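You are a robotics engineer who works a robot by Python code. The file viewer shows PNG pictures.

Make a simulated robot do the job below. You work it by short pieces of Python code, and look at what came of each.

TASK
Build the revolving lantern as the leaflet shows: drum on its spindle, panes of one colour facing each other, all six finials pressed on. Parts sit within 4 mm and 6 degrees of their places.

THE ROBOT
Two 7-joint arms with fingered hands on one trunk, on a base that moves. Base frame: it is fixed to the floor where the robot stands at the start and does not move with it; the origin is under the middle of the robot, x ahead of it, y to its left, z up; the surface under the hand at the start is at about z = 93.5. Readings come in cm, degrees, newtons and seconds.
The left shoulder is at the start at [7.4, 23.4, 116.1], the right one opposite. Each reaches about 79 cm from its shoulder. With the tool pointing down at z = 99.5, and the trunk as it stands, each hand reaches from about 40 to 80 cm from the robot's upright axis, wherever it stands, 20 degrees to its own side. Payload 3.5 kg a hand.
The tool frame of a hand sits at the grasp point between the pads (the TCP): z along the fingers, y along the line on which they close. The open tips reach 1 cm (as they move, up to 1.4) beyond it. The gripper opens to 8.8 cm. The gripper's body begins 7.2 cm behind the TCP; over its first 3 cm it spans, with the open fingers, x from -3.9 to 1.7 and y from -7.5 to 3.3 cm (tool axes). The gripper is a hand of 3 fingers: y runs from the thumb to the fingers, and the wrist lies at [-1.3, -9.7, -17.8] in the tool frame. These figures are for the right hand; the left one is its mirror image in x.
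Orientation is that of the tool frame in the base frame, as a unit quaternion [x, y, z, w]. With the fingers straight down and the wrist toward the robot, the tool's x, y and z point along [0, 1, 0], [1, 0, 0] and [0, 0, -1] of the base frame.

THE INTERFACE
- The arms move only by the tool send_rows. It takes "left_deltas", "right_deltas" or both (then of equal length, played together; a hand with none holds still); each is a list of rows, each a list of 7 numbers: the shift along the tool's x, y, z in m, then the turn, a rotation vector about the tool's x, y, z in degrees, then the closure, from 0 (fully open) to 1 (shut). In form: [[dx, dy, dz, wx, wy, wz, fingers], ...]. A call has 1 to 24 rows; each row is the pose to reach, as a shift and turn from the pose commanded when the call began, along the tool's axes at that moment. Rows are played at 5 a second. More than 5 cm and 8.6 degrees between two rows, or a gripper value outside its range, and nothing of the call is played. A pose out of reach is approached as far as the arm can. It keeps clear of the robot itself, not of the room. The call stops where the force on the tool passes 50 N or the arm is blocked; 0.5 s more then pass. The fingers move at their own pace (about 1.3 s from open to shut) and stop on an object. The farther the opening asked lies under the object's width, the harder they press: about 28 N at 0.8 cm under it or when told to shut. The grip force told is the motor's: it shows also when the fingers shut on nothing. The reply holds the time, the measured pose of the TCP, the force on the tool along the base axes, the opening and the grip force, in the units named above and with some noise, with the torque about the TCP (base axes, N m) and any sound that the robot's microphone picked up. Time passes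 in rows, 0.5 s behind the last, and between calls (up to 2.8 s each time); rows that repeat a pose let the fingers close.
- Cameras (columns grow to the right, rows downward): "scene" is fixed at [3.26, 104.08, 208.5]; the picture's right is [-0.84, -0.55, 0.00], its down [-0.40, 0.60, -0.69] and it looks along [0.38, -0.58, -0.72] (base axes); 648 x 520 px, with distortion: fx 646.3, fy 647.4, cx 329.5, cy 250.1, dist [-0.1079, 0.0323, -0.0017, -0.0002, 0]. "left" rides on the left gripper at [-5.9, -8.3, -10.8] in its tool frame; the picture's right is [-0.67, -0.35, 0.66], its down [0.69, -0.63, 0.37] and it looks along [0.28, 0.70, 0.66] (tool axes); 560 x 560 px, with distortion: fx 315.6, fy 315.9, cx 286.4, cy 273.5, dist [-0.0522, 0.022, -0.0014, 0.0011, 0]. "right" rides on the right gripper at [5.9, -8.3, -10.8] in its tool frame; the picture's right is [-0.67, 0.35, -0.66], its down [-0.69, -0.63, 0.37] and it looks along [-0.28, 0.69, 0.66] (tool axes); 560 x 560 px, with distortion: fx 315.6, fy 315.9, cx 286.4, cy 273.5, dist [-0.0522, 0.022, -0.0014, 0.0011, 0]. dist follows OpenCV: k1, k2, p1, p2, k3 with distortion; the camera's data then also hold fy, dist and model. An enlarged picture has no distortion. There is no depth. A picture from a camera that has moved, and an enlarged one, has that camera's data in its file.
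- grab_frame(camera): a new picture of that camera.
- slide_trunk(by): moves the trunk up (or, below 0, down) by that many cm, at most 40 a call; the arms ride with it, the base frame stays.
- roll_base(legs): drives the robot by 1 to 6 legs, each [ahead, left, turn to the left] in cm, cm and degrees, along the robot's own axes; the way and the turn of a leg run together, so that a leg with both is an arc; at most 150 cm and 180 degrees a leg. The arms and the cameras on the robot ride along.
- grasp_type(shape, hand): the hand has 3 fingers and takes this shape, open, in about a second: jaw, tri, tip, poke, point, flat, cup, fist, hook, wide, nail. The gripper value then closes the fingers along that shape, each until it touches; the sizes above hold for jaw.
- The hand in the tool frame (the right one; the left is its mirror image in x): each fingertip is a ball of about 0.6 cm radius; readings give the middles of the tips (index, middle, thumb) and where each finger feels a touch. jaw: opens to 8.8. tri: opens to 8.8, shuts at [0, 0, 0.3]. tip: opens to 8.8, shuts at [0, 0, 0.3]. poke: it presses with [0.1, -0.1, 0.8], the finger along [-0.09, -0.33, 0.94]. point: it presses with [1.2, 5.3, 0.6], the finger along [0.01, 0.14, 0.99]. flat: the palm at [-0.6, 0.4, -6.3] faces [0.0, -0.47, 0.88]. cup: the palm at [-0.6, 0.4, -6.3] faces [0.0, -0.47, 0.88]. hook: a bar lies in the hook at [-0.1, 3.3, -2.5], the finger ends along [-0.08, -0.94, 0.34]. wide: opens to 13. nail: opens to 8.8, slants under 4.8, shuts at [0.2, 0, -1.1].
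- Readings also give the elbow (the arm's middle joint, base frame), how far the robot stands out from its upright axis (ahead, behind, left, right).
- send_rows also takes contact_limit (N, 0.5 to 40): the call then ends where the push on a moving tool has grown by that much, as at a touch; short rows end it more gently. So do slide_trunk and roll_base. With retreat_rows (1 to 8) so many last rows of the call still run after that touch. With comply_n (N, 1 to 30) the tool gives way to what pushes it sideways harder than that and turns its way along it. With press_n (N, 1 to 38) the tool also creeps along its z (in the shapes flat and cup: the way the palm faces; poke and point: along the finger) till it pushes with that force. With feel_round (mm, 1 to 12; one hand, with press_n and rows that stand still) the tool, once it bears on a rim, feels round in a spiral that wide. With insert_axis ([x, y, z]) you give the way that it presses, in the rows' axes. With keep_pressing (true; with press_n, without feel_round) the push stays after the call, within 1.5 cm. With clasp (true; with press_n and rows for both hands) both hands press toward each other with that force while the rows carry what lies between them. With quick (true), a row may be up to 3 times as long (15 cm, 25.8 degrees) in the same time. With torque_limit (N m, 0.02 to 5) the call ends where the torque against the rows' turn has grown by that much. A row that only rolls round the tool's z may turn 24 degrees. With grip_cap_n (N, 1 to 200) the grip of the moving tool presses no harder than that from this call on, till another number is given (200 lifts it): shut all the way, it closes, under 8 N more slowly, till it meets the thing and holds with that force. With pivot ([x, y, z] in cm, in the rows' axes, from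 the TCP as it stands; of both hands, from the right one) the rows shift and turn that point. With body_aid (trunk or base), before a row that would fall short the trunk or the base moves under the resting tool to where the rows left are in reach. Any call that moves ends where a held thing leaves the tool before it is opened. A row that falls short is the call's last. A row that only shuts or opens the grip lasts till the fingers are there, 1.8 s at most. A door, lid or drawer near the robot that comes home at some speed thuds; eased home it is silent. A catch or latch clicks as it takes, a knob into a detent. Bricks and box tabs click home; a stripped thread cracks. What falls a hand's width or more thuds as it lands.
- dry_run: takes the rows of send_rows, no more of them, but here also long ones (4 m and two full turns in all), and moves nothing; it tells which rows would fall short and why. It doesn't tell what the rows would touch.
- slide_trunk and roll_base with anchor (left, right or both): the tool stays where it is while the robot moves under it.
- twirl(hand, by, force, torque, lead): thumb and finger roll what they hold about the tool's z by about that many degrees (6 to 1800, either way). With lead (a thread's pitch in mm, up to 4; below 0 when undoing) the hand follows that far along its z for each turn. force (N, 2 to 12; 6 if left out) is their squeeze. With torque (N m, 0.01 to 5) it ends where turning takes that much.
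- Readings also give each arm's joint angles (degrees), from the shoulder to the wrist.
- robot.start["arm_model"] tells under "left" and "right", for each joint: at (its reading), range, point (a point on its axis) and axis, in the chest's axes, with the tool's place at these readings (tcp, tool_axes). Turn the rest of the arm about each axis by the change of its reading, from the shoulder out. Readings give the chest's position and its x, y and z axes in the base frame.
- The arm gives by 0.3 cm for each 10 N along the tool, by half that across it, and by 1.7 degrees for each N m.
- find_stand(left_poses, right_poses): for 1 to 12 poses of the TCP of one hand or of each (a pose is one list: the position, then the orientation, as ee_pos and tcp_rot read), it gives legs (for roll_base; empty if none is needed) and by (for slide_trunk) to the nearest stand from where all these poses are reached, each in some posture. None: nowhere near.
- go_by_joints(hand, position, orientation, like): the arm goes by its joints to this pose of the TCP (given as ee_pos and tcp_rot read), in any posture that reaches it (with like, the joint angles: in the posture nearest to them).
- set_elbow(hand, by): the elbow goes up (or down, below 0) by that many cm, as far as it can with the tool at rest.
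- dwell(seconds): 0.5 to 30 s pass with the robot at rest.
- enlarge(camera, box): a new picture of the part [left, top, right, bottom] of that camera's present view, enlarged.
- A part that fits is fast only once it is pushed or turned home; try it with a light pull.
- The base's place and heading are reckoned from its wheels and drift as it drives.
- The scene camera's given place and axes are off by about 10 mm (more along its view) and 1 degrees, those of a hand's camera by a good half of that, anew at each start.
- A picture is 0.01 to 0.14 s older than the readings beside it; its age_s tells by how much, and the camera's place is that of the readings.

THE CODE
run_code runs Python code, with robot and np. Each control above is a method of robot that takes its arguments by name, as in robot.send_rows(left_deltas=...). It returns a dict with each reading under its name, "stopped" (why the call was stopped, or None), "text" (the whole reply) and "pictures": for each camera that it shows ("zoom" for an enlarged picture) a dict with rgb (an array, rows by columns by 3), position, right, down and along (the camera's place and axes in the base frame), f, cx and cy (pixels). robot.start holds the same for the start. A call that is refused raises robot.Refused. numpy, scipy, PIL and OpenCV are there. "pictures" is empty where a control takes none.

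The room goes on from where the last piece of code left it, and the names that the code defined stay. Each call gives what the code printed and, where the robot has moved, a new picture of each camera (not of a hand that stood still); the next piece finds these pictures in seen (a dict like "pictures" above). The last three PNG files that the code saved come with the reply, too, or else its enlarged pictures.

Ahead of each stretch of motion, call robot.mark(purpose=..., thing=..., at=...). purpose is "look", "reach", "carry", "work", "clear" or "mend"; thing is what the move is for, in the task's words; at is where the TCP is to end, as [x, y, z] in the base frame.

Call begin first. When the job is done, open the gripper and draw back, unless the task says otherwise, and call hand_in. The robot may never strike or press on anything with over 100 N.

Request:
begin()

```text
The code runs in /workdir/runs/start0.
time: 0.0
left_ee_pos: [47.68, 31.25, 123.58]
left_tcp_rot: [0.707, 0.708, -0.002, 0.0]
left_force: [-0.4, 0.1, 0.4]
left_ft_torque: [-0.01, 0.0, -0.01]
left_opening: 8.77
left_grip_force: 0.1
left_shape: jaw
left_fingertips: [[-0.54, 4.9, 0.18], [0.94, 4.96, 0.24], [0.0, -5.0, 0.11]]
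left_joint angles: [93.0, 86.9, -39.7, 104.4, 129.2, -118.2, 81.2]
left_elbow: [20.75, 49.26, 125.27]
right_ee_pos: [39.68, -7.76, 125.4]
right_tcp_rot: [0.707, 0.707, -0.001, -0.001]
right_force: [0.3, -0.3, -0.2]
right_ft_torque: [0.0, -0.01, -0.01]
right_opening: 8.75
right_grip_force: 0.1
right_shape: jaw
right_fingertips: [[0.5, 4.9, 0.17], [-0.84, 4.96, 0.31], [0.0, -5.02, 0.08]]
right_joint angles: [136.8, 63.4, -74.9, 113.3, -116.3, 113.4, -136.3]
right_elbow: [24.81, -37.05, 137.31]
trunk travel left (down, up): [-22.5, 23.0]
robot x, y, heading: [0.16, -0.09, -0.3]
stands out: [54.1, 23.0, 55.9, 42.6]
chest position: [1.54, 0.07, 114.79]
chest axes: [[0.9898, -0.0001, -0.1425], [0.0, 1.0, -0.0008], [0.1425, 0.0008, 0.9898]]
at 0 s; pictures: scene, right, left
```

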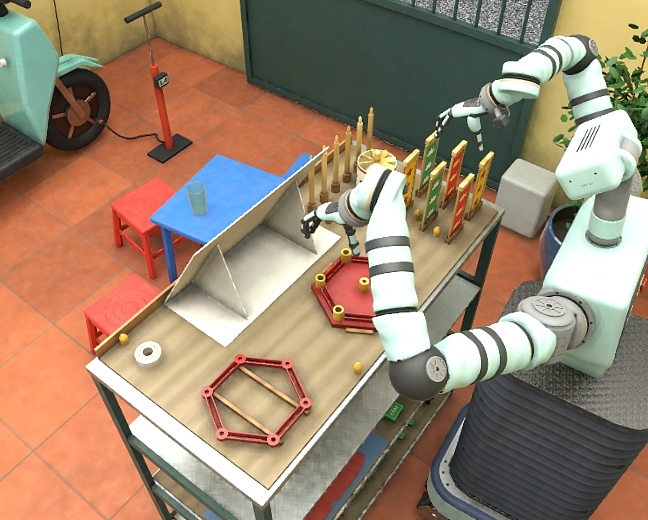

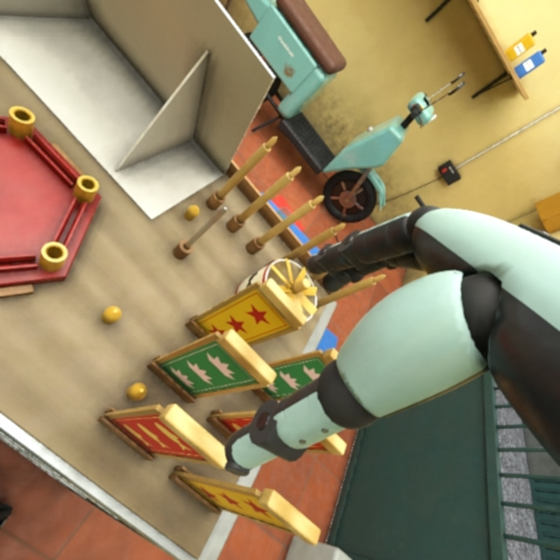

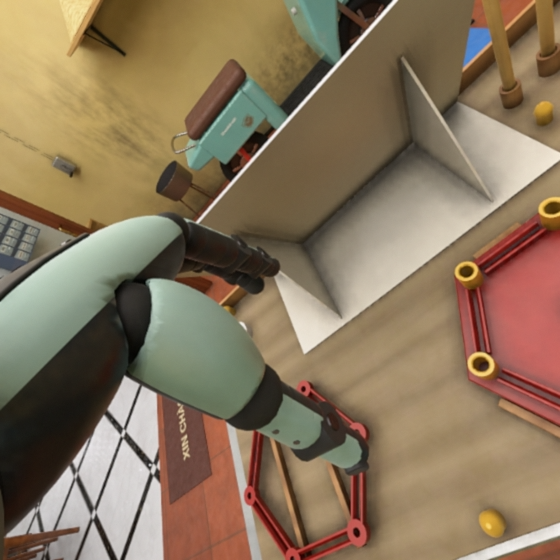

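```python
import numpy as np, cv2, json, os
from PIL import Image
print(robot.start.keys())
for k,v in robot.start['pictures'].items():
    print(k,{kk:(vv if kk!='rgb' else vv.shape) for kk,vv in v.items()})
print(json.dumps(robot.start['arm_model'],default=lambda o:np.array(o).tolist()))
r=robot.enlarge(camera='scene',box=[290,90,510,266])
r=robot.enlarge(camera='scene',box=[140,130,360,360])
r=robot.enlarge(camera='scene',box=[80,300,340,510])
print({kk:(vv if kk!='rgb' else vv.shape) for kk,vv in r['pictures']['zoom'].items()})
```

```text
dict_keys(['stopped', 'text', 'time', 'left_ee_pos', 'left_tcp_rot', 'left_force', 'left_ft_torque', 'left_opening', 'left_grip_force', 'left_shape', 'left_fingertips', 'left_joint angles', 'left_elbow', 'right_ee_pos', 'right_tcp_rot', 'right_force', 'right_ft_torque', 'right_opening', 'right_grip_force', 'right_shape', 'right_fingertips', 'right_joint angles', 'right_elbow', 'trunk travel left (down, up)', 'robot x, y, heading', 'stands out', 'chest position', 'chest axes', 'pictures', 'arm_model'])
scene {'position': array([  3.26, 104.08, 208.5 ]), 'right': array([-0.8361, -0.5486,  0.    ]), 'down': array([-0.3959,  0.6033, -0.6924]), 'along': array([ 0.3798, -0.5788, -0.7216]), 'f': 646.3, 'cx': 329.5, 'cy': 250.1, 'fy': 647.4, 'dist': array([-0.1079,  0.0323, -0.0017, -0.0002,  0.    ]), 'model': 'radial', 'age_s': 0.051, 'rgb': (520, 648, 3)}
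right {'position': array([ 31.35,  -1.73, 136.04]), 'right': array([ 0.35  , -0.6697,  0.6549]), 'down': array([-0.6301, -0.6856, -0.3645]), 'along': array([ 0.6932, -0.2851, -0.662 ]), 'f': 315.6, 'cx': 286.4, 'cy': 273.5, 'fy': 315.9, 'dist': array([-0.0522,  0.022 , -0.0014,  0.0011,  0.    ]), 'model': 'radial', 'age_s': 0.024, 'rgb': (560, 560, 3)}
left {'position': array([ 39.29,  25.24, 134.26]), 'right': array([-0.3498, -0.6709, -0.6539]), 'down': array([-0.6292,  0.6854, -0.3666]), 'along': array([ 0.6941,  0.2832, -0.6619]), 'f': 315.6, 'cx': 286.4, 'cy': 273.5, 'fy': 315.9, 'dist': array([-0.0522,  0.022 , -0.0014,  0.0011,  0.    ]), 'model': 'radial', 'age_s': 0.03, 'rgb': (560, 560, 3)}
{"left": {"at": [93.05, 86.93, -39.67, 104.37, 129.24, -118.23, 81.15], "range": [[-66.0, 170.0], [-23.0, 147.0], [-147.0, 147.0], [2.0, 144.0], [-164.0, 164.0], [-164.0, 164.0], [-172.0, 172.0]], "point": [[3.67, 17.21, 0.1], [5.65, 23.33, 2.11], [8.77, 31.37, 4.79], [17.64, 48.85, 13.07], [23.14, 45.03, 19.93], [31.93, 32.29, 31.69], [35.84, 32.29, 27.82]], "axis": [[0.0009, -0.9551, -0.2963], [-0.0558, -0.2959, 0.9536], [-0.3449, -0.8906, -0.2965], [0.7568, -0.077, -0.6491], [-0.4523, 0.6553, -0.605], [-0.9573, -0.1341, -0.2563], [-0.7108, -0.0006, 0.7034]], "slides": [false, false, false, false, false, false, false], "tcp": [44.09, 31.03, 15.49], "tool_axes": [[-0.0009, 1.0, 0.0], [0.9895, 0.0009, 0.1443], [0.1443, 0.0001, -0.9895]]}, "right": {"at": [136.81, 63.42, -74.91, 113.33, -116.26, 113.38, -136.32], "range": [[-66.0, 170.0], [-23.0, 147.0], [-147.0, 147.0], [2.0, 144.0], [-164.0, 164.0], [-164.0, 164.0], [-172.0, 172.0]], "point": [[3.67, -17.39, 0.07], [5.03, -23.12, 3.36], [9.29, -28.01, 9.65], [20.05, -36.99, 25.65], [22.33, -28.44, 29.37], [23.8, -9.27, 32.21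], [27.7, -9.25, 28.34]], "axis": [[-0.0007, -0.9556, 0.2948], [0.7309, -0.2017, -0.652], [0.4716, -0.5413, 0.6961], [-0.8341, -0.0179, 0.5513], [0.0758, 0.9863, 0.1466], [-0.0668, 0.6275, -0.7757], [0.71, 0.0021, -0.7042]], "slides": [false, false, false, false, false, false, false], "tcp": [35.93, -7.95, 16.0], "tool_axes": [[-0.0011, 1.0, 0.0018], [0.9897, 0.0009, 0.1432], [0.1432, 0.0019, -0.9897]]}}
{'position': array([  3.26, 104.08, 208.5 ]), 'right': array([-0.8361, -0.5486,  0.    ]), 'down': array([-0.3959,  0.6033, -0.6924]), 'along': array([ 0.3798, -0.5788, -0.7216]), 'f': 1534.2, 'cx': 617.5, 'cy': -118.6, 'age_s': 0.051, 'rgb': (520, 648, 3)}
at 0 s; pictures: 002_zoom.png, 003_zoom.png, 004_zoom.png
```

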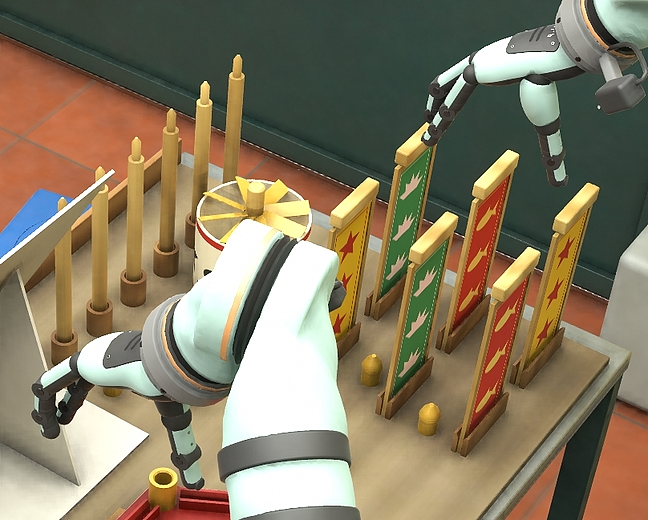

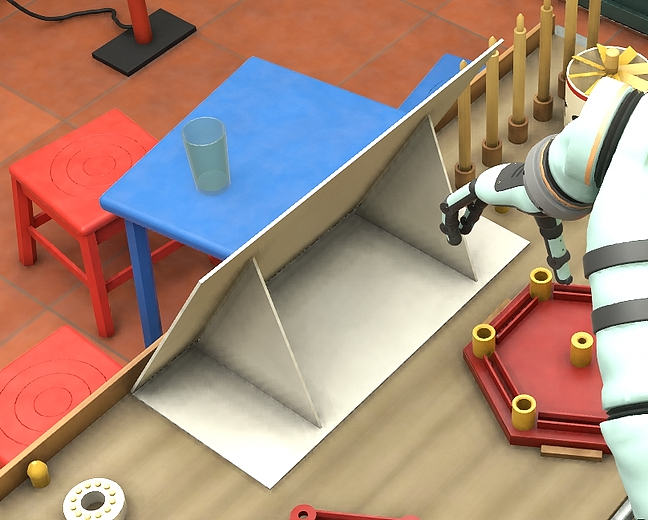

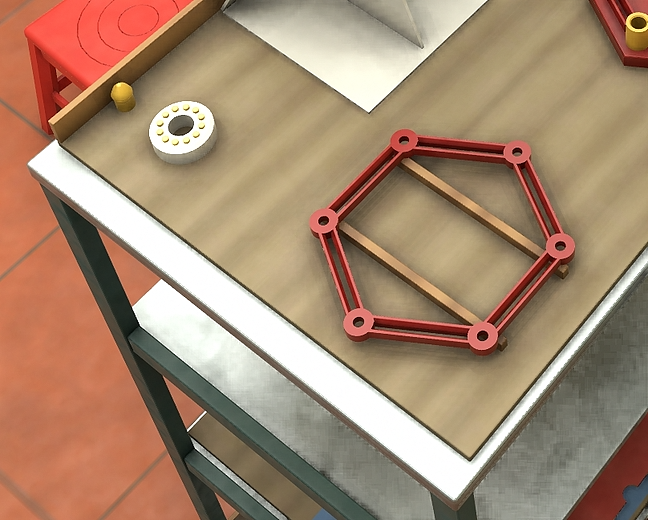

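```python
from scipy.spatial.transform import Rotation as Rot, Slerp
from scipy.optimize import least_squares
np.set_printoptions(precision=2,suppress=True,linewidth=160)
def camR(p):
    R=np.array([p['right'],p['down'],p['along']],float)
    u,_,vt=np.linalg.svd(R); return u@vt
def Kd(p):
    K=np.array([[p['f'],0,p['cx']],[0,p.get('fy',p['f']),p['cy']],[0,0,1.]])
    d=np.array(p.get('dist',np.zeros(5)),float); return K,d
def proj(p,X):
    X=np.atleast_2d(np.array(X,float)); K,d=Kd(p)
    Y=(X-p['position'])@camR(p).T
    uv,_=cv2.projectPoints(Y,np.zeros(3),np.zeros(3),K,d); return uv.reshape(-1,2)
def ray(p,uv):
    K,d=Kd(p); uv=np.array(uv,float).reshape(-1,1,2)
    n=cv2.undistortPointsIter(uv,K,d,None,None,(3,50,1e-9)).reshape(-1,2)
    v=np.c_[n,np.ones(len(n))]@camR(p); return v/np.linalg.norm(v,axis=1)[:,None]
def onz(p,uv,z):
    v=ray(p,uv); t=(z-p['position'][2])/v[:,2]; return p['position']+v*t[:,None]
def tri(obs):
    A=np.zeros((3,3));b=np.zeros(3)
    for p,uv in obs:
        v=ray(p,uv)[0]; M=np.eye(3)-np.outer(v,v); A+=M;b+=M@p['position']
    X=np.linalg.solve(A,b)
    return X,[np.round(proj(p,X)[0]-np.array(uv),1) for p,uv in obs]
def zoom(cam,box):
    return robot.enlarge(camera=cam,box=list(box))['pictures']['zoom']
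def save(name,rgb,s=1):
    im=Image.fromarray(np.asarray(rgb,np.uint8))
    if s!=1: im=im.resize((int(im.width*s),int(im.height*s)),Image.LANCZOS)
    im.save(name)
P0=robot.start['pictures']
S=P0['scene']
print('stand corners',onz(S,[[227,347],[340,238],[165,303]],93.5))
print('table corners',onz(S,[[263,505],[86,367],[504,210]],93.5))
print('top ring',onz(S,[[240,359],[288,363],[306,403],[273,440],[222,434],[208,392]],95.5))
print('base sockets',onz(S,[[346,254],[320,278],[338,310],[364,281]],98))
print('card top', tri([(S,[328,147]),(P0['right'],[275,77])]))
zl1=zoom('left',[260,0,560,300])
zr1=zoom('right',[130,110,410,390])
zr2=zoom('right',[80,270,370,560])
```

```text
stand corners [[66.41 48.31 93.5 ]
 [63.89  6.87 93.5 ]
 [86.2  46.73 93.5 ]]
table corners [[ 38.75  71.98  93.5 ]
 [ 88.29  69.29  93.5 ]
 [ 33.24 -25.72  93.5 ]]
top ring [[61.09 50.15 95.5 ]
 [52.11 45.39 95.5 ]
 [43.58 51.14 95.5 ]
 [44.24 61.26 95.5 ]
 [53.16 65.7  95.5 ]
 [61.49 60.02 95.5 ]]
base sockets [[57.48 14.37 98.  ]
 [58.41 23.97 98.  ]
 [49.97 29.52 98.  ]
 [49.56 19.25 98.  ]]
card top (array([ 68.96,   4.71, 119.35]), [array([-0.3, -3.6]), array([-6.8,  2.2])])
at 0 s; pictures: 005_zoom.png, 006_zoom.png, 007_zoom.png
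```

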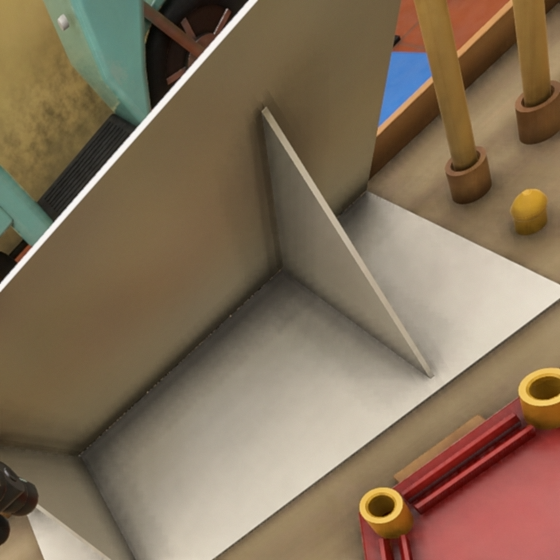

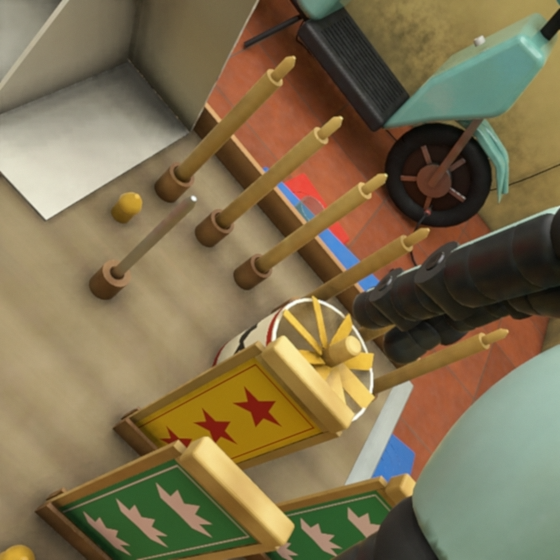

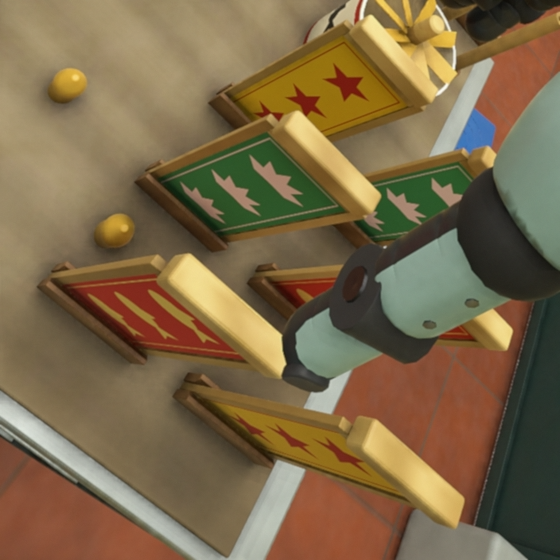

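```python
AM=robot.start['arm_model']
state=dict(robot.start)
def chestT(st):
    T=np.eye(4); R=np.array(st['chest axes'],float).T; u,_,vt=np.linalg.svd(R); T[:3,:3]=u@vt; T[:3,3]=st['chest position']; return T
def fk(hand,q,Tc,full=False):
    m=AM[hand]; T=np.eye(4); pts=[]
    for i in range(7):
        a=np.array(m['axis'][i]);a=a/np.linalg.norm(a); p=np.array(m['point'][i])
        pts.append((Tc@T@np.r_[p,1])[:3])
        R=Rot.from_rotvec(a*np.radians(q[i]-m['at'][i])).as_matrix()
        Ti=np.eye(4);Ti[:3,:3]=R;Ti[:3,3]=p-R@p; T=T@Ti
    T0=np.eye(4);R=np.array(m['tool_axes']).T;u,_,vt=np.linalg.svd(R);T0[:3,:3]=u@vt;T0[:3,3]=m['tcp']
    To=Tc@T@T0
    return (To,np.array(pts)) if full else To
for h in ['left','right']:
    T,pts=fk(h,state[h+'_joint angles'],chestT(state),True); print(T,pts,sep='\n')
zs=zoom('scene',[140,130,360,360])
print(onz(zs,[[134,390],[270,488],[528,242]],93.7))
for zz in [114,116,118,120,122]:
    print(zz,onz(zs,[[202,280],[502,42]],zz), onz(P0['right'],[[275,77]],zz))
print(tri([(zs,[502,42]),(P0['right'],[275,77])]))
print(tri([(zs,[528,242]),(P0['right'],[151,218]),]))
print(tri([(zs,[270,488]),(P0['left'],[305,353]),]))
print(tri([(zs,[430,116]),(P0['left'],[403,57]),(P0['right'],[208,51])]))
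print(tri([(zs,[476,280]),(P0['left'],[492,200]),(P0['right'],[117,169])]))
print(tri([(zs,[356,212]),(P0['left'],[413,142]),(P0['right'],[164,103])]))
```

```text
[[ -0.     1.     0.    47.4 ]
 [  1.     0.    -0.    31.09]
 [ -0.     0.    -1.   123.76]
 [  0.     0.     0.     1.  ]]
[[  5.19  17.28 114.35]
 [  7.43  23.4  116.05]
 [ 10.91  31.44 118.25]
 [ 20.88  48.93 125.16]
 [ 27.31  45.1  131.16]
 [ 37.69  32.36 141.53]
 [ 41.01  32.36 137.14]]
[[ -0.     1.     0.    39.4 ]
 [  1.     0.     0.    -7.86]
 [  0.     0.    -1.   125.52]
 [  0.     0.     0.     1.  ]]
[[  5.18 -17.32 114.35]
 [  7.   -23.05 117.42]
 [ 12.11 -27.93 123.04]
 [ 25.05 -36.89 137.35]
 [ 27.84 -28.34 140.7 ]
 [ 29.7   -9.17 143.29]
 [ 33.01  -9.15 138.91]]
[[86.04 46.78 93.7 ]
 [66.65 48.55 93.7 ]
 [63.93  6.75 93.7 ]]
114 [[ 75.15  44.15 114.  ]
 [ 71.81   0.04 114.  ]] [[ 83.43   6.61 114.  ]]
116 [[ 73.63  45.42 116.  ]
 [ 70.36   2.24 116.  ]] [[ 78.71   5.86 116.  ]]
118 [[ 72.11  46.69 118.  ]
 [ 68.91   4.44 118.  ]] [[ 73.98   5.1  118.  ]]
120 [[ 70.58  47.96 120.  ]
 [ 67.46   6.65 120.  ]] [[ 69.25   4.34 120.  ]]
122 [[ 69.06  49.22 122.  ]
 [ 66.01   8.85 122.  ]] [[ 64.53   3.58 122.  ]]
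(array([ 68.82,   4.73, 119.33]), [array([-0.8, -8.8]), array([-7.5,  2.4])])
(array([64.99,  4.73, 91.09]), [array([1.4, 2. ]), array([ 1.5, -1. ])])
(array([67.35, 47.69, 91.67]), [array([2.5, 2.8]), array([-1.3, -1.8])])
(array([ 71.5 ,  12.38, 113.72]), [array([ 8.1, -8.8]), array([-13.1,   9.7]), array([-1.7,  7.1])])
(array([65.7 , 12.89, 92.26]), [array([ 8.6, -2.3]), array([-12.4,   2.7]), array([1. , 4.1])])
(array([78.55, 15.32, 98.25]), [array([19.1, -4.6]), array([-20. ,  12.9]), array([7.3, 7.9])])
at 0 s; pictures: 008_zoom.png
```

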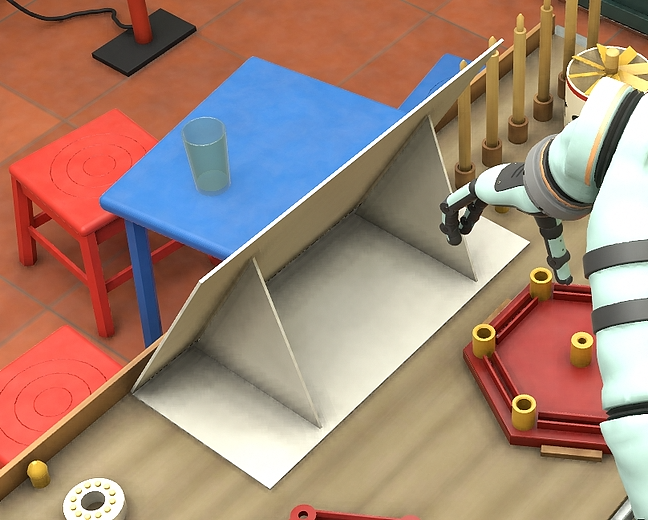

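```python
zb=zoom('scene',[360,300,648,520])
print('base front',onz(S,[[424,492],[445,440],[470,400]],12),onz(S,[[424,492],[445,440],[470,400]],25))
CAM={}
for h in ['left','right']:
    p=P0[h]; Rt=Rot.from_quat(state[h+'_tcp_rot']).as_matrix()
    CAM[h]=dict(t=Rt.T@(p['position']-np.array(state[h+'_ee_pos'])),R=camR(p)@Rt)
    print(CAM[h])
def camat(h,T):
    R=CAM[h]['R']@T[:3,:3].T; p=dict(P0[h]); p.update(position=T[:3,3]+T[:3,:3]@CAM[h]['t'],right=R[0],down=R[1],along=R[2]); return p
card=np.array([[86,47,93.7],[83.3,5,93.7],[68.5,6,119.5],[71,48,119.5]]);cn=np.cross(card[1]-card[0],card[3]-card[0]);cn/=np.linalg.norm(cn);cn*=np.sign(cn[0]);print(cn)
mask=np.array([(-200,400),(0,290),(100,230),(185,215),(280,255),(265,295),(235,310),(280,380),(370,440),(365,475),(320,465),(130,380),(30,490),(0,540),(-200,600)],np.float32)
gp=np.array([card[0]*(1-a)*(1-b)+card[1]*a*(1-b)+card[2]*a*b+card[3]*(1-a)*b for a in np.linspace(0,1,5) for b in np.linspace(0,1,3)])
from scipy.optimize import minimize
def evalq(q,Tc):
    T=fk('left',q,Tc); p=camat('left',T); v=p['position']-gp; ang=np.degrees(np.arcsin(v@cn/np.linalg.norm(v,axis=1)))
    Y=(gp-p['position'])@camR(p).T; z=np.maximum(Y[:,2],1); uv=Y[:,:2]/z[:,None]*310+[286,273]
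    out=np.maximum(np.abs(uv-280)-265,0).sum()
    hid=sum(max(cv2.pointPolygonTest(mask,(float(a),float(b)),True)+12,0) for a,b in uv)
    return T,p,ang,out,hid
q0=np.array(state['left_joint angles']); rng=np.array(AM['left']['range'])
for dz,dx in [(0,0),(20,0),(20,5)]:
    Tc=chestT(state);Tc[2,3]+=dz;Tc[0,3]+=dx
    def cost(q):
        T,p,ang,out,hid=evalq(q,Tc)
        return -ang.mean()-0.5*ang.min()+0.05*out+0.05*hid+0.0002*((q-q0)**2).sum()+max(128-T[2,3],0)
    best=[]
    for k in range(4):
        r=minimize(cost,np.clip(q0+np.random.randn(7)*25*(k>0),rng[:,0]+8,rng[:,1]-8),bounds=[(a+8,b-8) for a,b in rng],method='SLSQP',options=dict(maxiter=150)); best.append((r.fun,r.x))
    f,q=min(best,key=lambda a:a[0]); T,p,ang,out,hid=evalq(q,Tc)
    print(dz,dx,f,q,'\n',T,'\ncam',p['position'],ang.min(),ang.mean(),out,hid)
```

```text
base front [[ 24.08  18.18  12.  ]
 [ 26.66  -1.56  12.  ]
 [ 26.17 -19.99  12.  ]] [[ 22.7   23.86  25.  ]
 [ 25.12   5.43  25.  ]
 [ 24.66 -11.78  25.  ]]
{'t': array([ -6.03,  -8.43, -10.64]), 'R': array([[-0.67, -0.35,  0.66],
       [ 0.69, -0.63,  0.37],
       [ 0.28,  0.7 ,  0.66]])}
{'t': array([  6.03,  -8.36, -10.62]), 'R': array([[-0.67,  0.35, -0.66],
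       [-0.69, -0.63,  0.37],
       [-0.29,  0.7 ,  0.66]])}
[ 0.86 -0.06  0.5 ]
0 0 -14.465591433595621 [ 115.75   23.86   36.65   24.74   30.12 -137.75  135.03] 
 [[ -0.91   0.23   0.33  67.39]
 [ -0.02   0.8   -0.6   23.66]
 [ -0.4   -0.56  -0.73 128.  ]
 [  0.     0.     0.     1.  ]] 
cam [ 67.44  23.45 142.85] 10.048700193001348 15.503277816631387 0.0 2.1869170382709093
20 0 -19.405519320530427 [  97.39   56.61  -41.89   44.77  133.19 -104.2   133.86] 
 [[ -0.88   0.41   0.24  67.26]
 [ -0.1    0.34  -0.93  25.22]
 [ -0.47  -0.84  -0.26 144.64]
 [  0.     0.     0.     1.  ]] 
cam [ 66.47  32.84 157.37] 12.926869177546644 17.859650353881843 0.0 68.42452317858317
20 5 -34.05957862872313 [101.09  30.61 -44.3   17.46  96.65 -97.21 147.4 ] 
 [[ -0.86  -0.02   0.5   80.19]
 [ -0.39   0.67  -0.64  21.07]
 [ -0.32  -0.75  -0.58 129.94]
 [  0.     0.     0.     1.  ]] 
cam [ 80.17  24.57 144.37] 22.95422312881011 34.063548717888025 3.725709701113999 159.1103504869976
at 0 s; pictures: 009_zoom.png
```

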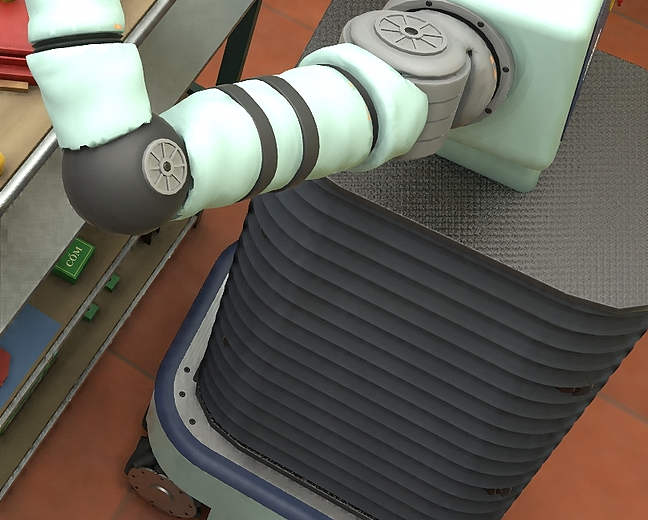

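```python
Z0={}
def zc(cam,c,w):
    W,H=(648,520) if cam=='scene' else (560,560)
    h=w*H/W; l=min(max(c[0]-w/2,0),W-w); t=min(max(c[1]-h/2,0),H-h)
    return zoom(cam,[l,t,l+w,t+h])
def zat(cam,p,X,w):
    return zc(cam,proj(p,X)[0],w)
Z0['base']=zc('scene',(350,292),108)
Z0['led']=zc('scene',(140,350),80)
Z0['ring']=zc('scene',(257,400),135)
```

```text
at 0 s; pictures: 010_zoom.png, 011_zoom.png, 012_zoom.png
```

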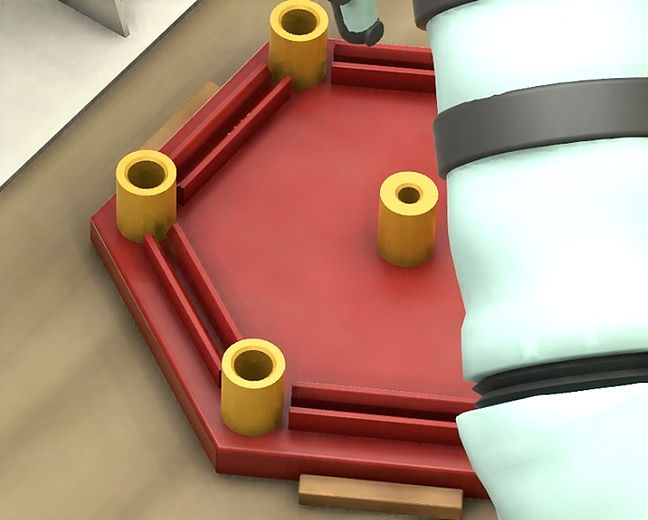

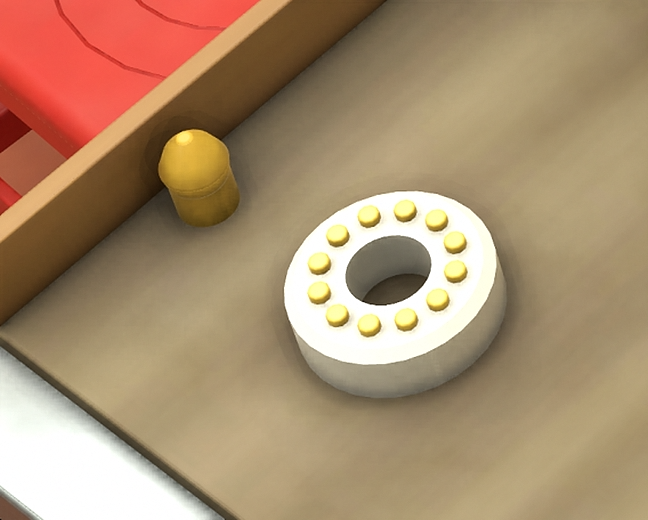

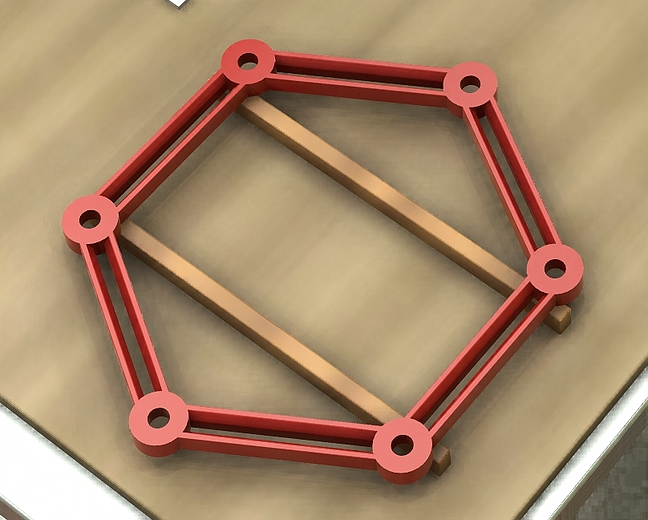

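```python
Z0['lh']=zc('scene',(335,228),100)
Z0['rh']=zc('scene',(462,125),100)
Z0['posts']=zc('scene',(350,155),135)
for h,k in [('left','lh'),('right','rh')]:
    Rt=Rot.from_quat(state[h+'_tcp_rot']).as_matrix()
    X=np.array(state[h+'_fingertips'])@Rt.T+state[h+'_ee_pos']; print(X,proj(Z0[k],X),proj(P0[h],X),sep='\n')
```

```text
[[ 52.58  30.72 123.39]
 [ 52.64  32.2  123.32]
 [ 42.68  31.24 123.48]]
[[254.4  236.98]
 [224.66 267.3 ]
 [535.2  378.38]]
[[265.09 262.55]
 [249.12 279.96]
 [337.46 438.36]]
[[ 44.58  -7.26 125.22]
 [ 44.64  -8.6  125.08]
 [ 34.66  -7.76 125.33]]
[[250.04 303.6 ]
 [264.96 287.12]
 [526.51 389.94]]
[[308.34 262.93]
 [321.87 279.21]
 [235.75 440.  ]]
at 0 s; pictures: 013_zoom.png, 014_zoom.png, 015_zoom.png
```

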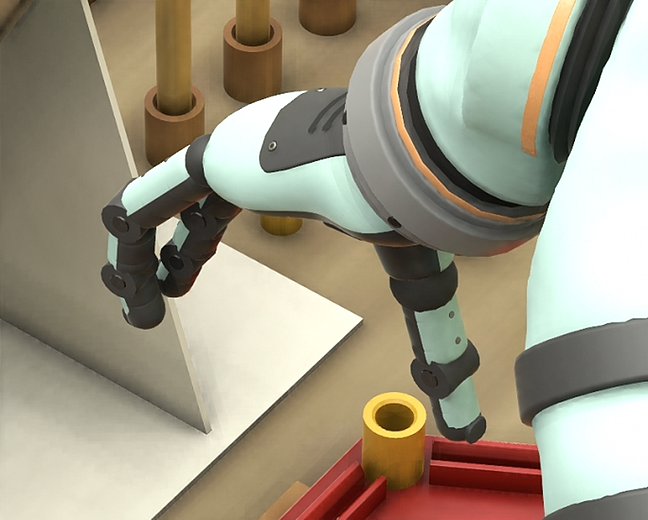

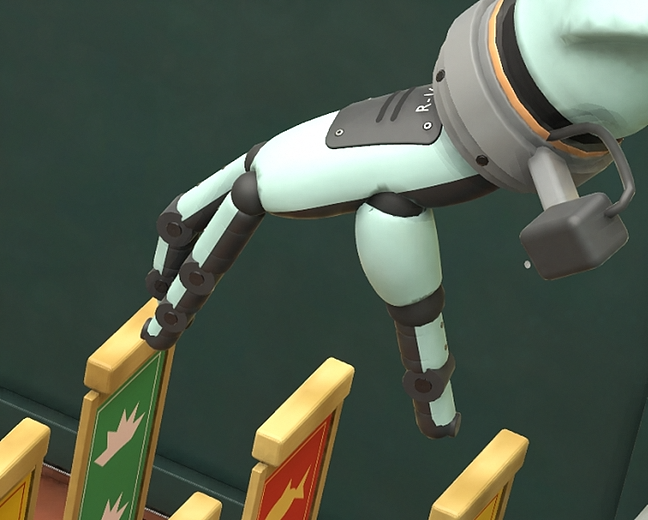

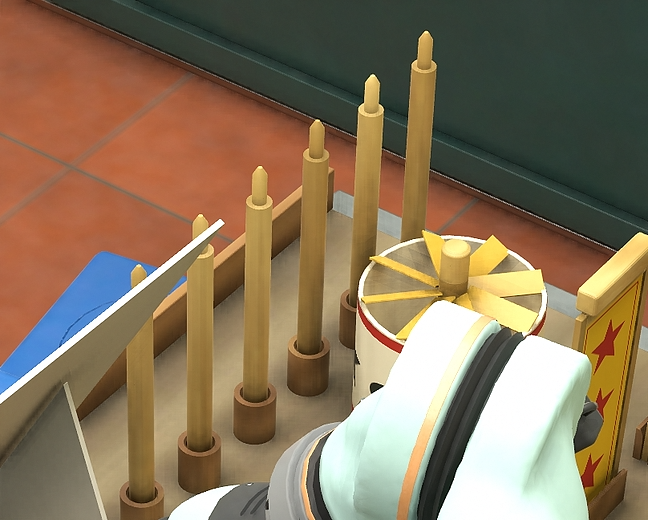

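```python
def tips(st,h):
    Rt=Rot.from_quat(st[h+'_tcp_rot']).as_matrix(); return np.array(st[h+'_fingertips'])@Rt.T+st[h+'_ee_pos']
CAL=[]
tl=tips(state,'left');tr=tips(state,'right')
CAL+=[(Z0['lh'],(176,281),tl[0]),(Z0['lh'],(146,311),tl[1]),(Z0['lh'],(459,425),tl[2]),(Z0['rh'],(160,332),tr[0]),(Z0['rh'],(440,421),tr[2])]
def evalq(q,Tc):
    T=fk('left',q,Tc); p=camat('left',T); v=p['position']-gp; ang=np.degrees(np.arcsin(v@cn/np.linalg.norm(v,axis=1)))
    Y=(gp-p['position'])@camR(p).T; z=np.maximum(Y[:,2],1); uv=Y[:,:2]/z[:,None]*300+[286,273]
    out=(np.maximum(np.abs(uv-280)-270,0)**2).sum()
    hid=sum(max(cv2.pointPolygonTest(mask,(float(a),float(b)),True)+8,0)**2 for a,b in uv)
    return T,p,ang,out,hid,uv
for dz,dx in [(17,5)]:
    Tc=chestT(state);Tc[2,3]+=dz;Tc[0,3]+=dx
    def cost(q):
        T,p,ang,out,hid,uv=evalq(q,Tc)
        return -ang.mean()-0.5*ang.min()+0.005*out+0.005*hid+0.0003*((q-q0)**2).sum()+max(128-T[2,3],0)**2
    best=[]
    for k in range(8):
        r=minimize(cost,np.clip(np.array([101,30,-44,25,96,-97,147])+np.random.randn(7)*20*(k>0),rng[:,0]+8,rng[:,1]-8),bounds=[(a+12,b-12) for a,b in rng],method='L-BFGS-B',options=dict(maxiter=200,eps=1e-2)); best.append((r.fun,r.x))
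    best.sort(key=lambda a:a[0])
    for f,q in best[:3]:
        T,p,ang,out,hid,uv=evalq(q,Tc)
        print(dz,dx,f,q,'\n',T,'\ncam',p['position'],ang.min(),ang.mean(),out,hid,uv[[0,2,12,14]].ravel())
```

```text
17 5 -35.8394394500001 [ 104.03   35.87  -53.19   16.95  119.06 -121.34  134.51] 
 [[ -0.99   0.1    0.1   73.38]
 [  0.01   0.73  -0.68  24.35]
 [ -0.14  -0.68  -0.72 127.97]
 [  0.     0.     0.     1.  ]] 
cam [ 77.43  25.43 142.22] 19.818946552111388 30.124213446185955 0.0 28.062086694784174 [271.64 121.51  78.25 118.25 452.98 320.72 429.94 520.48]
17 5 -28.252228363933497 [ 121.74   33.46  -55.17   19.52   96.95 -125.65  117.24] 
 [[ -0.87   0.46   0.17  71.79]
 [  0.41   0.87  -0.26  24.21]
 [ -0.27  -0.16  -0.95 145.22]
 [  0.     0.     0.     1.  ]] 
cam [ 71.36  17.16 158.28] 17.253868930593807 24.070609465734833 11.213361347803945 66.57950897020095 [330.03 294.39 234.87 309.91 540.08 413.63 551.35 553.07]
17 5 -27.77233704986721 [ 120.07   32.09  -33.37   17.5    78.15 -128.04  114.95] 
 [[ -0.87   0.46   0.17  71.73]
 [  0.4    0.87  -0.29  25.34]
 [ -0.29  -0.18  -0.94 145.59]
 [  0.     0.     0.     1.  ]] 
cam [ 71.25  18.71 158.87] 17.37217772401879 24.034287585995575 12.0930506408339 67.26485542178938 [327.7  293.47 234.84 309.88 533.71 413.13 551.11 553.3 ]
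at 0 s; pictures: none, as the robot has not moved
```

```python
cmd={}
def poseT(st,h):
    T=np.eye(4);T[:3,:3]=Rot.from_quat(st[h+'_tcp_rot']).as_matrix();T[:3,3]=st[h+'_ee_pos'];return T
def mk(p,R):
    T=np.eye(4);u,_,vt=np.linalg.svd(np.array(R,float));T[:3,:3]=u@vt;T[:3,3]=p;return T
grip={'left':0.,'right':0.}
def upd(r,reset=()):
    for k,v in r.items():
        if k!='pictures': state[k]=v
    for h in reset: cmd[h]=poseT(state,h)
    return r
for h in ['left','right']: cmd[h]=poseT(state,h)
def brief(h,r=None):
    s=state;T=poseT(s,h);e=np.linalg.inv(cmd[h])@T
    print(h,'t',s['time'],'pos',s[h+'_ee_pos'],'err',T[:3,3]-cmd[h][:3,3],np.round(np.degrees(Rot.from_matrix(e[:3,:3]).magnitude()),2),'F',s[h+'_force'],'M',s[h+'_ft_torque'],'open',s[h+'_opening'],'gf',s[h+'_grip_force'],'q',s[h+'_joint angles'],'stop',s['stopped'])
def path(T0,g0,wps,v=4.0,w=7.5,blend=3.0,acc=3):
    # wps: list of (T,g); returns poses sampled at rows, corners rounded, speed eased
    Ts=[T0]+[a[0] for a in wps]; gs=[g0]+[a[1] for a in wps]
    L=[max(np.linalg.norm(b[:3,3]-a[:3,3])/v,np.degrees(Rot.from_matrix(a[:3,:3].T@b[:3,:3]).magnitude())/w,1e-3) for a,b in zip(Ts[:-1],Ts[1:])]
    s=np.r_[0,np.cumsum(L)]; tot=s[-1]
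    sl=Slerp(s,Rot.from_matrix([T[:3,:3] for T in Ts])); Pp=np.array([T[:3,3] for T in Ts])
    def lin(u): return np.array([np.interp(u,s,Pp[:,k]) for k in range(3)]),sl(np.clip(u,0,tot))
    def at(u):
        for i in range(1,len(s)-1):
            b=min(blend/v,L[i-1]/2,L[i]/2)
            if abs(u-s[i])<b:
                t=(u-s[i]+b)/(2*b); (pa,ra),(pm,rm),(pb,rb)=lin(s[i]-b),lin(s[i]),lin(s[i]+b)
                def sp(r1,r2,t): return r1*Rot.from_rotvec((r1.inv()*r2).as_rotvec()*t)
                return (1-t)**2*pa+2*t*(1-t)*pm+t*t*pb, sp(sp(ra,rm,t),sp(rm,rb,t),t)
        return lin(u)
    n=1
    while True:
        sp_=np.minimum(np.minimum(np.arange(1,n+1),np.arange(n,0,-1))/acc,1.0)
        if sp_.sum()>=tot-1e-9: break
        n+=1
    us=np.cumsum(sp_)/sp_.sum()*tot
    out=[]
    for u in us:
        p,r=at(u); out.append((mk(p,r.as_matrix()),float(np.interp(u,s,gs))))
    return out
def torows(T0,seq):
    rows=[]
    for T,g in seq:
        D=np.linalg.inv(T0)@T; rows.append([*(D[:3,3]/100).tolist(),*np.degrees(Rot.from_matrix(D[:3,:3]).as_rotvec()).tolist(),float(np.clip(g,0,1))])
    return rows
PIC={}
def play(seqs,quiet=False,**kw):
    n=max(len(s) for s in seqs.values()); seqs={h:s+[s[-1]]*(n-len(s)) for h,s in seqs.items()}
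    nc=int(np.ceil(n/24)); sz=int(np.ceil(n/nc))
    for i in range(0,n,sz):
        r=upd(robot.send_rows(**{h+'_deltas':torows(cmd[h],s[i:i+sz]) for h,s in seqs.items()},**kw))
        PIC.update(r['pictures'])
        for h,s in seqs.items():
            cmd[h]=s[i:i+sz][-1][0].copy(); grip[h]=s[i:i+sz][-1][1]
            if r['stopped'] or 'press_n' in kw or 'comply_n' in kw or np.linalg.norm(poseT(state,h)[:3,3]-cmd[h][:3,3])>1.5: cmd[h]=poseT(state,h)
        if r['stopped']: break
    if not quiet:
        for h in seqs: brief(h)
    return r
def move(h,wps,v=4.0,w=7.5,blend=3.0,acc=3,**kw):
    wps=[(a,grip[h]) if isinstance(a,np.ndarray) else a for a in wps]
    return play({h:path(cmd[h],grip[h],wps,v,w,blend,acc)},**kw)
def dry(h,Ts):
    r=robot.dry_run(**{h+'_deltas':torows(cmd[h],[(T,grip[h]) for T in Ts])}); return r['text']
robot.mark(purpose='look',thing='leaflet',at=[72.5,24.4,129])
r=upd(robot.slide_trunk(by=17),['left','right']);print(r['text'])
r=upd(robot.roll_base(legs=[[5,0,0]]),['left','right']);print(r['text'])
Tlook=mk([72.5,24.4,129],[[-0.99,0.1,0.1],[0.01,0.73,-0.68],[-0.14,-0.68,-0.72]])
sq=path(cmd['left'],0,[(Tlook,0)]);print(len(sq));print(dry('left',[a for a,b in sq]))
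```

```text
time: 2.6
left_ee_pos: [47.92, 31.22, 140.46]
left_tcp_rot: [0.707, 0.707, 0.001, 0.0]
left_force: [-0.3, 0.1, 0.4]
left_ft_torque: [-0.03, 0.0, -0.01]
left_opening: 8.77
left_grip_force: 0.0
left_shape: jaw
left_fingertips: [[-0.54, 4.9, 0.18], [0.94, 4.96, 0.24], [0.0, -5.0, 0.11]]
left_joint angles: [93.0, 82.1, -52.9, 97.4, 122.7, -108.4, 73.0]
left_elbow: [18.19, 47.84, 144.14]
right_ee_pos: [39.88, -7.72, 142.22]
right_tcp_rot: [0.707, 0.707, -0.001, -0.001]
right_force: [-0.8, -0.6, 0.0]
right_ft_torque: [-0.02, 0.0, -0.02]
right_opening: 8.76
right_grip_force: 0.0
right_shape: jaw
right_fingertips: [[0.5, 4.9, 0.17], [-0.84, 4.96, 0.31], [0.0, -5.02, 0.08]]
right_joint angles: [130.6, 60.6, -82.6, 107.9, -112.6, 103.1, -136.4]
right_elbow: [20.88, -36.29, 155.67]
trunk travel left (down, up): [-39.5, 6.0]
robot x, y, heading: [0.16, -0.09, -0.3]
stands out: [54.3, 23.0, 54.5, 42.2]
chest position: [-2.46, 0.12, 131.85]
chest axes: [[0.9999, 0.0, -0.013], [0.0, 1.0, -0.0008], [0.013, 0.0008, 0.9999]]
time: 3.5
left_ee_pos: [54.74, 31.26, 139.64]
left_tcp_rot: [0.706, 0.708, -0.008, -0.004]
left_force: [-0.2, -0.2, -0.8]
left_ft_torque: [0.04, -0.02, -0.01]
left_opening: 8.77
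left_grip_force: 0.1
left_shape: jaw
left_fingertips: [[-0.54, 4.9, 0.18], [0.94, 4.96, 0.24], [0.0, -5.0, 0.11]]
left_joint angles: [93.1, 82.5, -52.8, 97.7, 123.4, -108.5, 73.2]
left_elbow: [23.2, 48.23, 144.18]
right_ee_pos: [46.83, -7.56, 141.67]
right_tcp_rot: [0.707, 0.707, -0.005, -0.006]
right_force: [0.6, -0.1, -0.7]
right_ft_torque: [0.05, 0.03, 0.02]
right_opening: 8.76
right_grip_force: 0.0
right_shape: jaw
right_fingertips: [[0.5, 4.9, 0.17], [-0.84, 4.96, 0.31], [0.0, -5.02, 0.08]]
right_joint angles: [130.9, 60.7, -82.4, 108.2, -112.6, 103.4, -136.2]
right_elbow: [25.78, -36.15, 155.57]
trunk travel left (down, up): [-39.4, 6.0]
robot x, y, heading: [5.08, -0.03, 0.2]
stands out: [56.2, 25.0, 54.6, 42.2]
chest position: [4.7, 0.13, 131.89]
chest axes: [[0.9996, 0.0012, -0.0293], [-0.0013, 1.0, -0.0008], [0.0293, 0.0008, 0.9996]]
15
left hand would fall short: row 14, 15 (row 14: the arm is stretched; short by 1.1 cm and 4.0 degrees; no clear posture reaches the last pose from here; it does with the base 10.0 cm ahead and 0.0 to the left; it does with the tool turned by [19.0, -16.0, 18.0] degrees about the base axes; with body_aid the robot looks for a place from which the rows are in reach)
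left fingertips at the last pose, as now bent (base frame): [[71.7, 27.7, 126.8], [70.4, 27.7, 126.4], [70.1, 20.6, 133.4]]
at 3 s; pictures: scene, right, left
```

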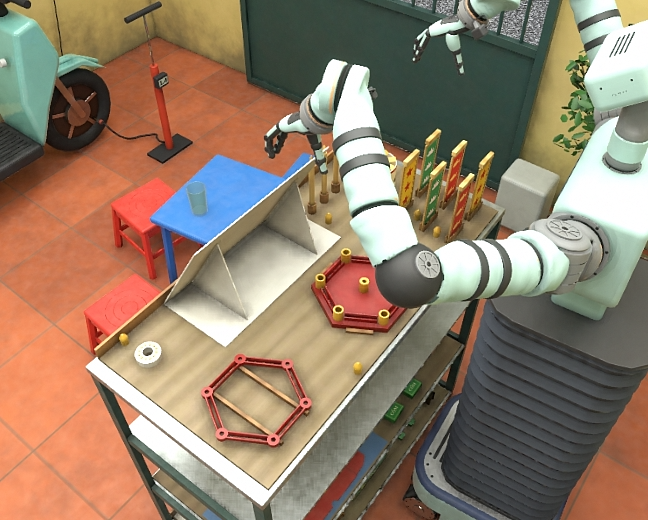

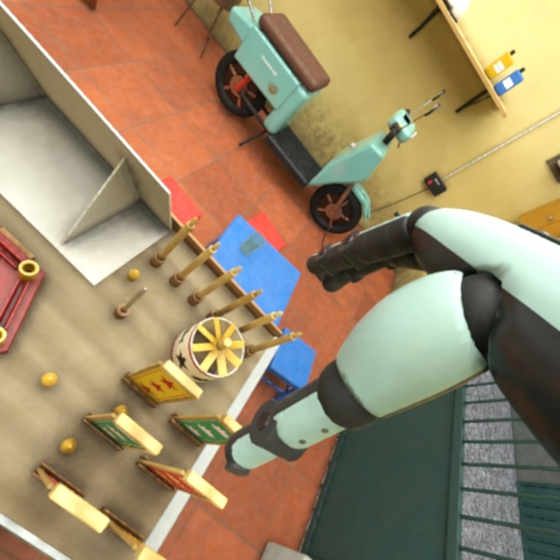

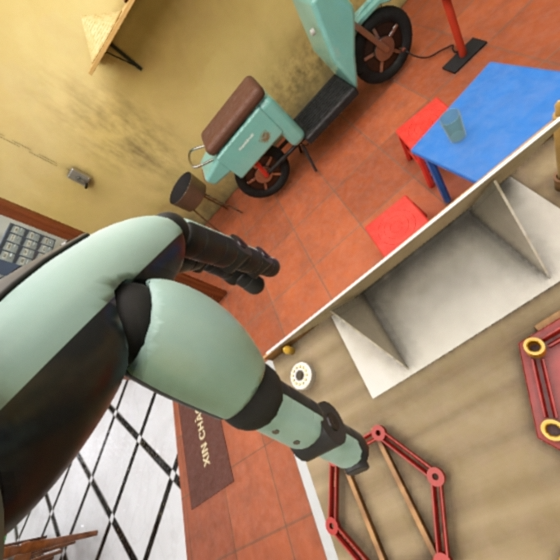

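```python
r=robot.grab_frame(camera='scene');print(r['text']);print(r.keys())
upd(r)
P1=dict(seen)
for h in ['left','right']: print(P1[h]['position'])
```

```text
taken
dict_keys(['stopped', 'text', 'taken', 'pictures'])
[ 46.61  25.46 150.51]
[ 38.79  -1.74 152.48]
at 3 s; pictures: none, as the robot has not moved
```

```python
def frame(c): return robot.grab_frame(camera=c)['pictures'][c]
def Tfromcam(h,p):
    Rt=(CAM[h]['R'].T@camR(p)).T; return mk(p['position']-Rt@CAM[h]['t'],Rt)
for h in ['left','right']:
    P1[h]=frame(h); print(P1[h]['position'],Tfromcam(h,P1[h]),sep='\n')
Z1={}
Z1['rposts']=zoom('right',[100,200,310,410])
Z1['rpanes']=zoom('right',[20,350,230,560])
Z1['sbase']=zc('scene',(362,292),120)
```

```text
[ 46.61  25.46 150.51]
[[ -0.     1.    -0.02  54.84]
 [  1.     0.    -0.01  31.45]
 [ -0.01  -0.02  -1.   139.69]
 [  0.     0.     0.     1.  ]]
[ 38.79  -1.74 152.48]
[[  0.     1.    -0.02  46.95]
 [  1.    -0.     0.    -7.76]
 [  0.    -0.02  -1.   141.7 ]
 [  0.     0.     0.     1.  ]]
at 3 s; pictures: 023_zoom.png, 024_zoom.png, 025_zoom.png
```

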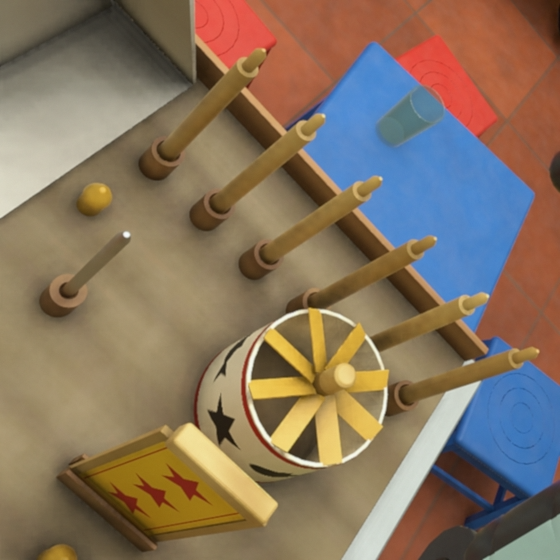

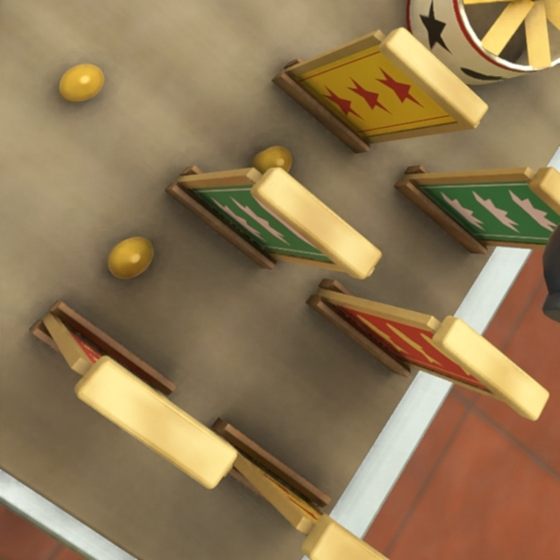

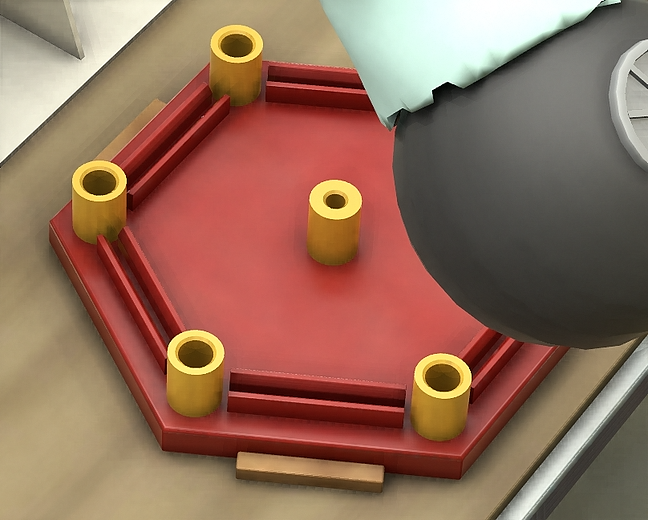

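```python
CAM['left']['t']=np.array([-5.9,-8.3,-10.75]);CAM['right']['t']=np.array([5.9,-8.3,-10.75])
Tc=mk([2.6,0.12,131.85],np.array([[0.9999, 0.0, -0.013], [0.0, 1.0, -0.0008], [0.013, 0.0008, 0.9999]]).T)
q0=np.array(state['left_joint angles'])
def cost(q):
    T,p,ang,out,hid,uv=evalq(q,Tc)
    return -ang.mean()-0.5*ang.min()+0.005*out+0.005*hid+0.0002*((q-q0)**2).sum()+max(128-T[2,3],0)**2
best=[]
for k in range(6):
    r=minimize(cost,np.clip(np.array([104,36,-53,20,119,-121,134])+np.random.randn(7)*15*(k>0),rng[:,0]+16,rng[:,1]-16),bounds=[(a+16,b-16) for a,b in rng],method='L-BFGS-B',options=dict(maxiter=200,eps=1e-2)); best.append((r.fun,r.x))
best.sort(key=lambda a:a[0])
for f,q in best[:3]:
    T,p,ang,out,hid,uv=evalq(q,Tc)
    print(f,q,'\n',T,'\ncam',p['position'],ang.min(),ang.mean(),out,hid,uv[[0,2,12,14]].ravel())
Tlook=evalq(best[0][1],Tc)[0]
sq=path(cmd['left'],0,[(Tlook,0)]);print(len(sq));print(dry('left',[a for a,b in sq]))
```

```text
-31.094699728112147 [ 100.19   32.28  -65.74   18.    117.79 -110.09  134.96] 
 [[ -0.96   0.12   0.25  71.86]
 [ -0.05   0.81  -0.59  23.61]
 [ -0.27  -0.58  -0.77 130.01]
 [  0.     0.     0.     1.  ]] 
cam [ 73.93  23.53 144.67] 16.764869001009835 25.37355908161616 0.0 14.663483899184875 [290.39 159.56 134.56 126.97 447.55 357.46 423.05 534.94]
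-31.094296107905897 [ 100.01   32.24  -64.38   18.    116.69 -110.31  135.11] 
 [[ -0.96   0.12   0.25  71.88]
 [ -0.05   0.81  -0.59  23.62]
 [ -0.27  -0.58  -0.77 130.04]
 [  0.     0.     0.     1.  ]] 
cam [ 73.93  23.57 144.7 ] 16.77772304293995 25.378259060160058 0.0 16.873274949120916 [290.1  159.46 134.36 126.7  446.67 357.44 422.02 534.52]
-31.094053507369278 [ 100.02   32.22  -64.42   18.    116.68 -110.32  135.11] 
 [[ -0.96   0.12   0.25  71.88]
 [ -0.05   0.81  -0.59  23.61]
 [ -0.27  -0.58  -0.77 130.03]
 [  0.     0.     0.     1.  ]] 
cam [ 73.93  23.55 144.69] 16.775351699419513 25.37934344290117 0.0 16.793081062471543 [290.17 159.55 134.42 126.81 446.86 357.51 422.19 534.66]
15
every row is in reach
left fingertips at the last pose, as now bent (base frame): [[71.1, 27.4, 128.3], [69.8, 27.3, 127.8], [69.4, 19.4, 133.9]]
at 3 s; pictures: scene
```

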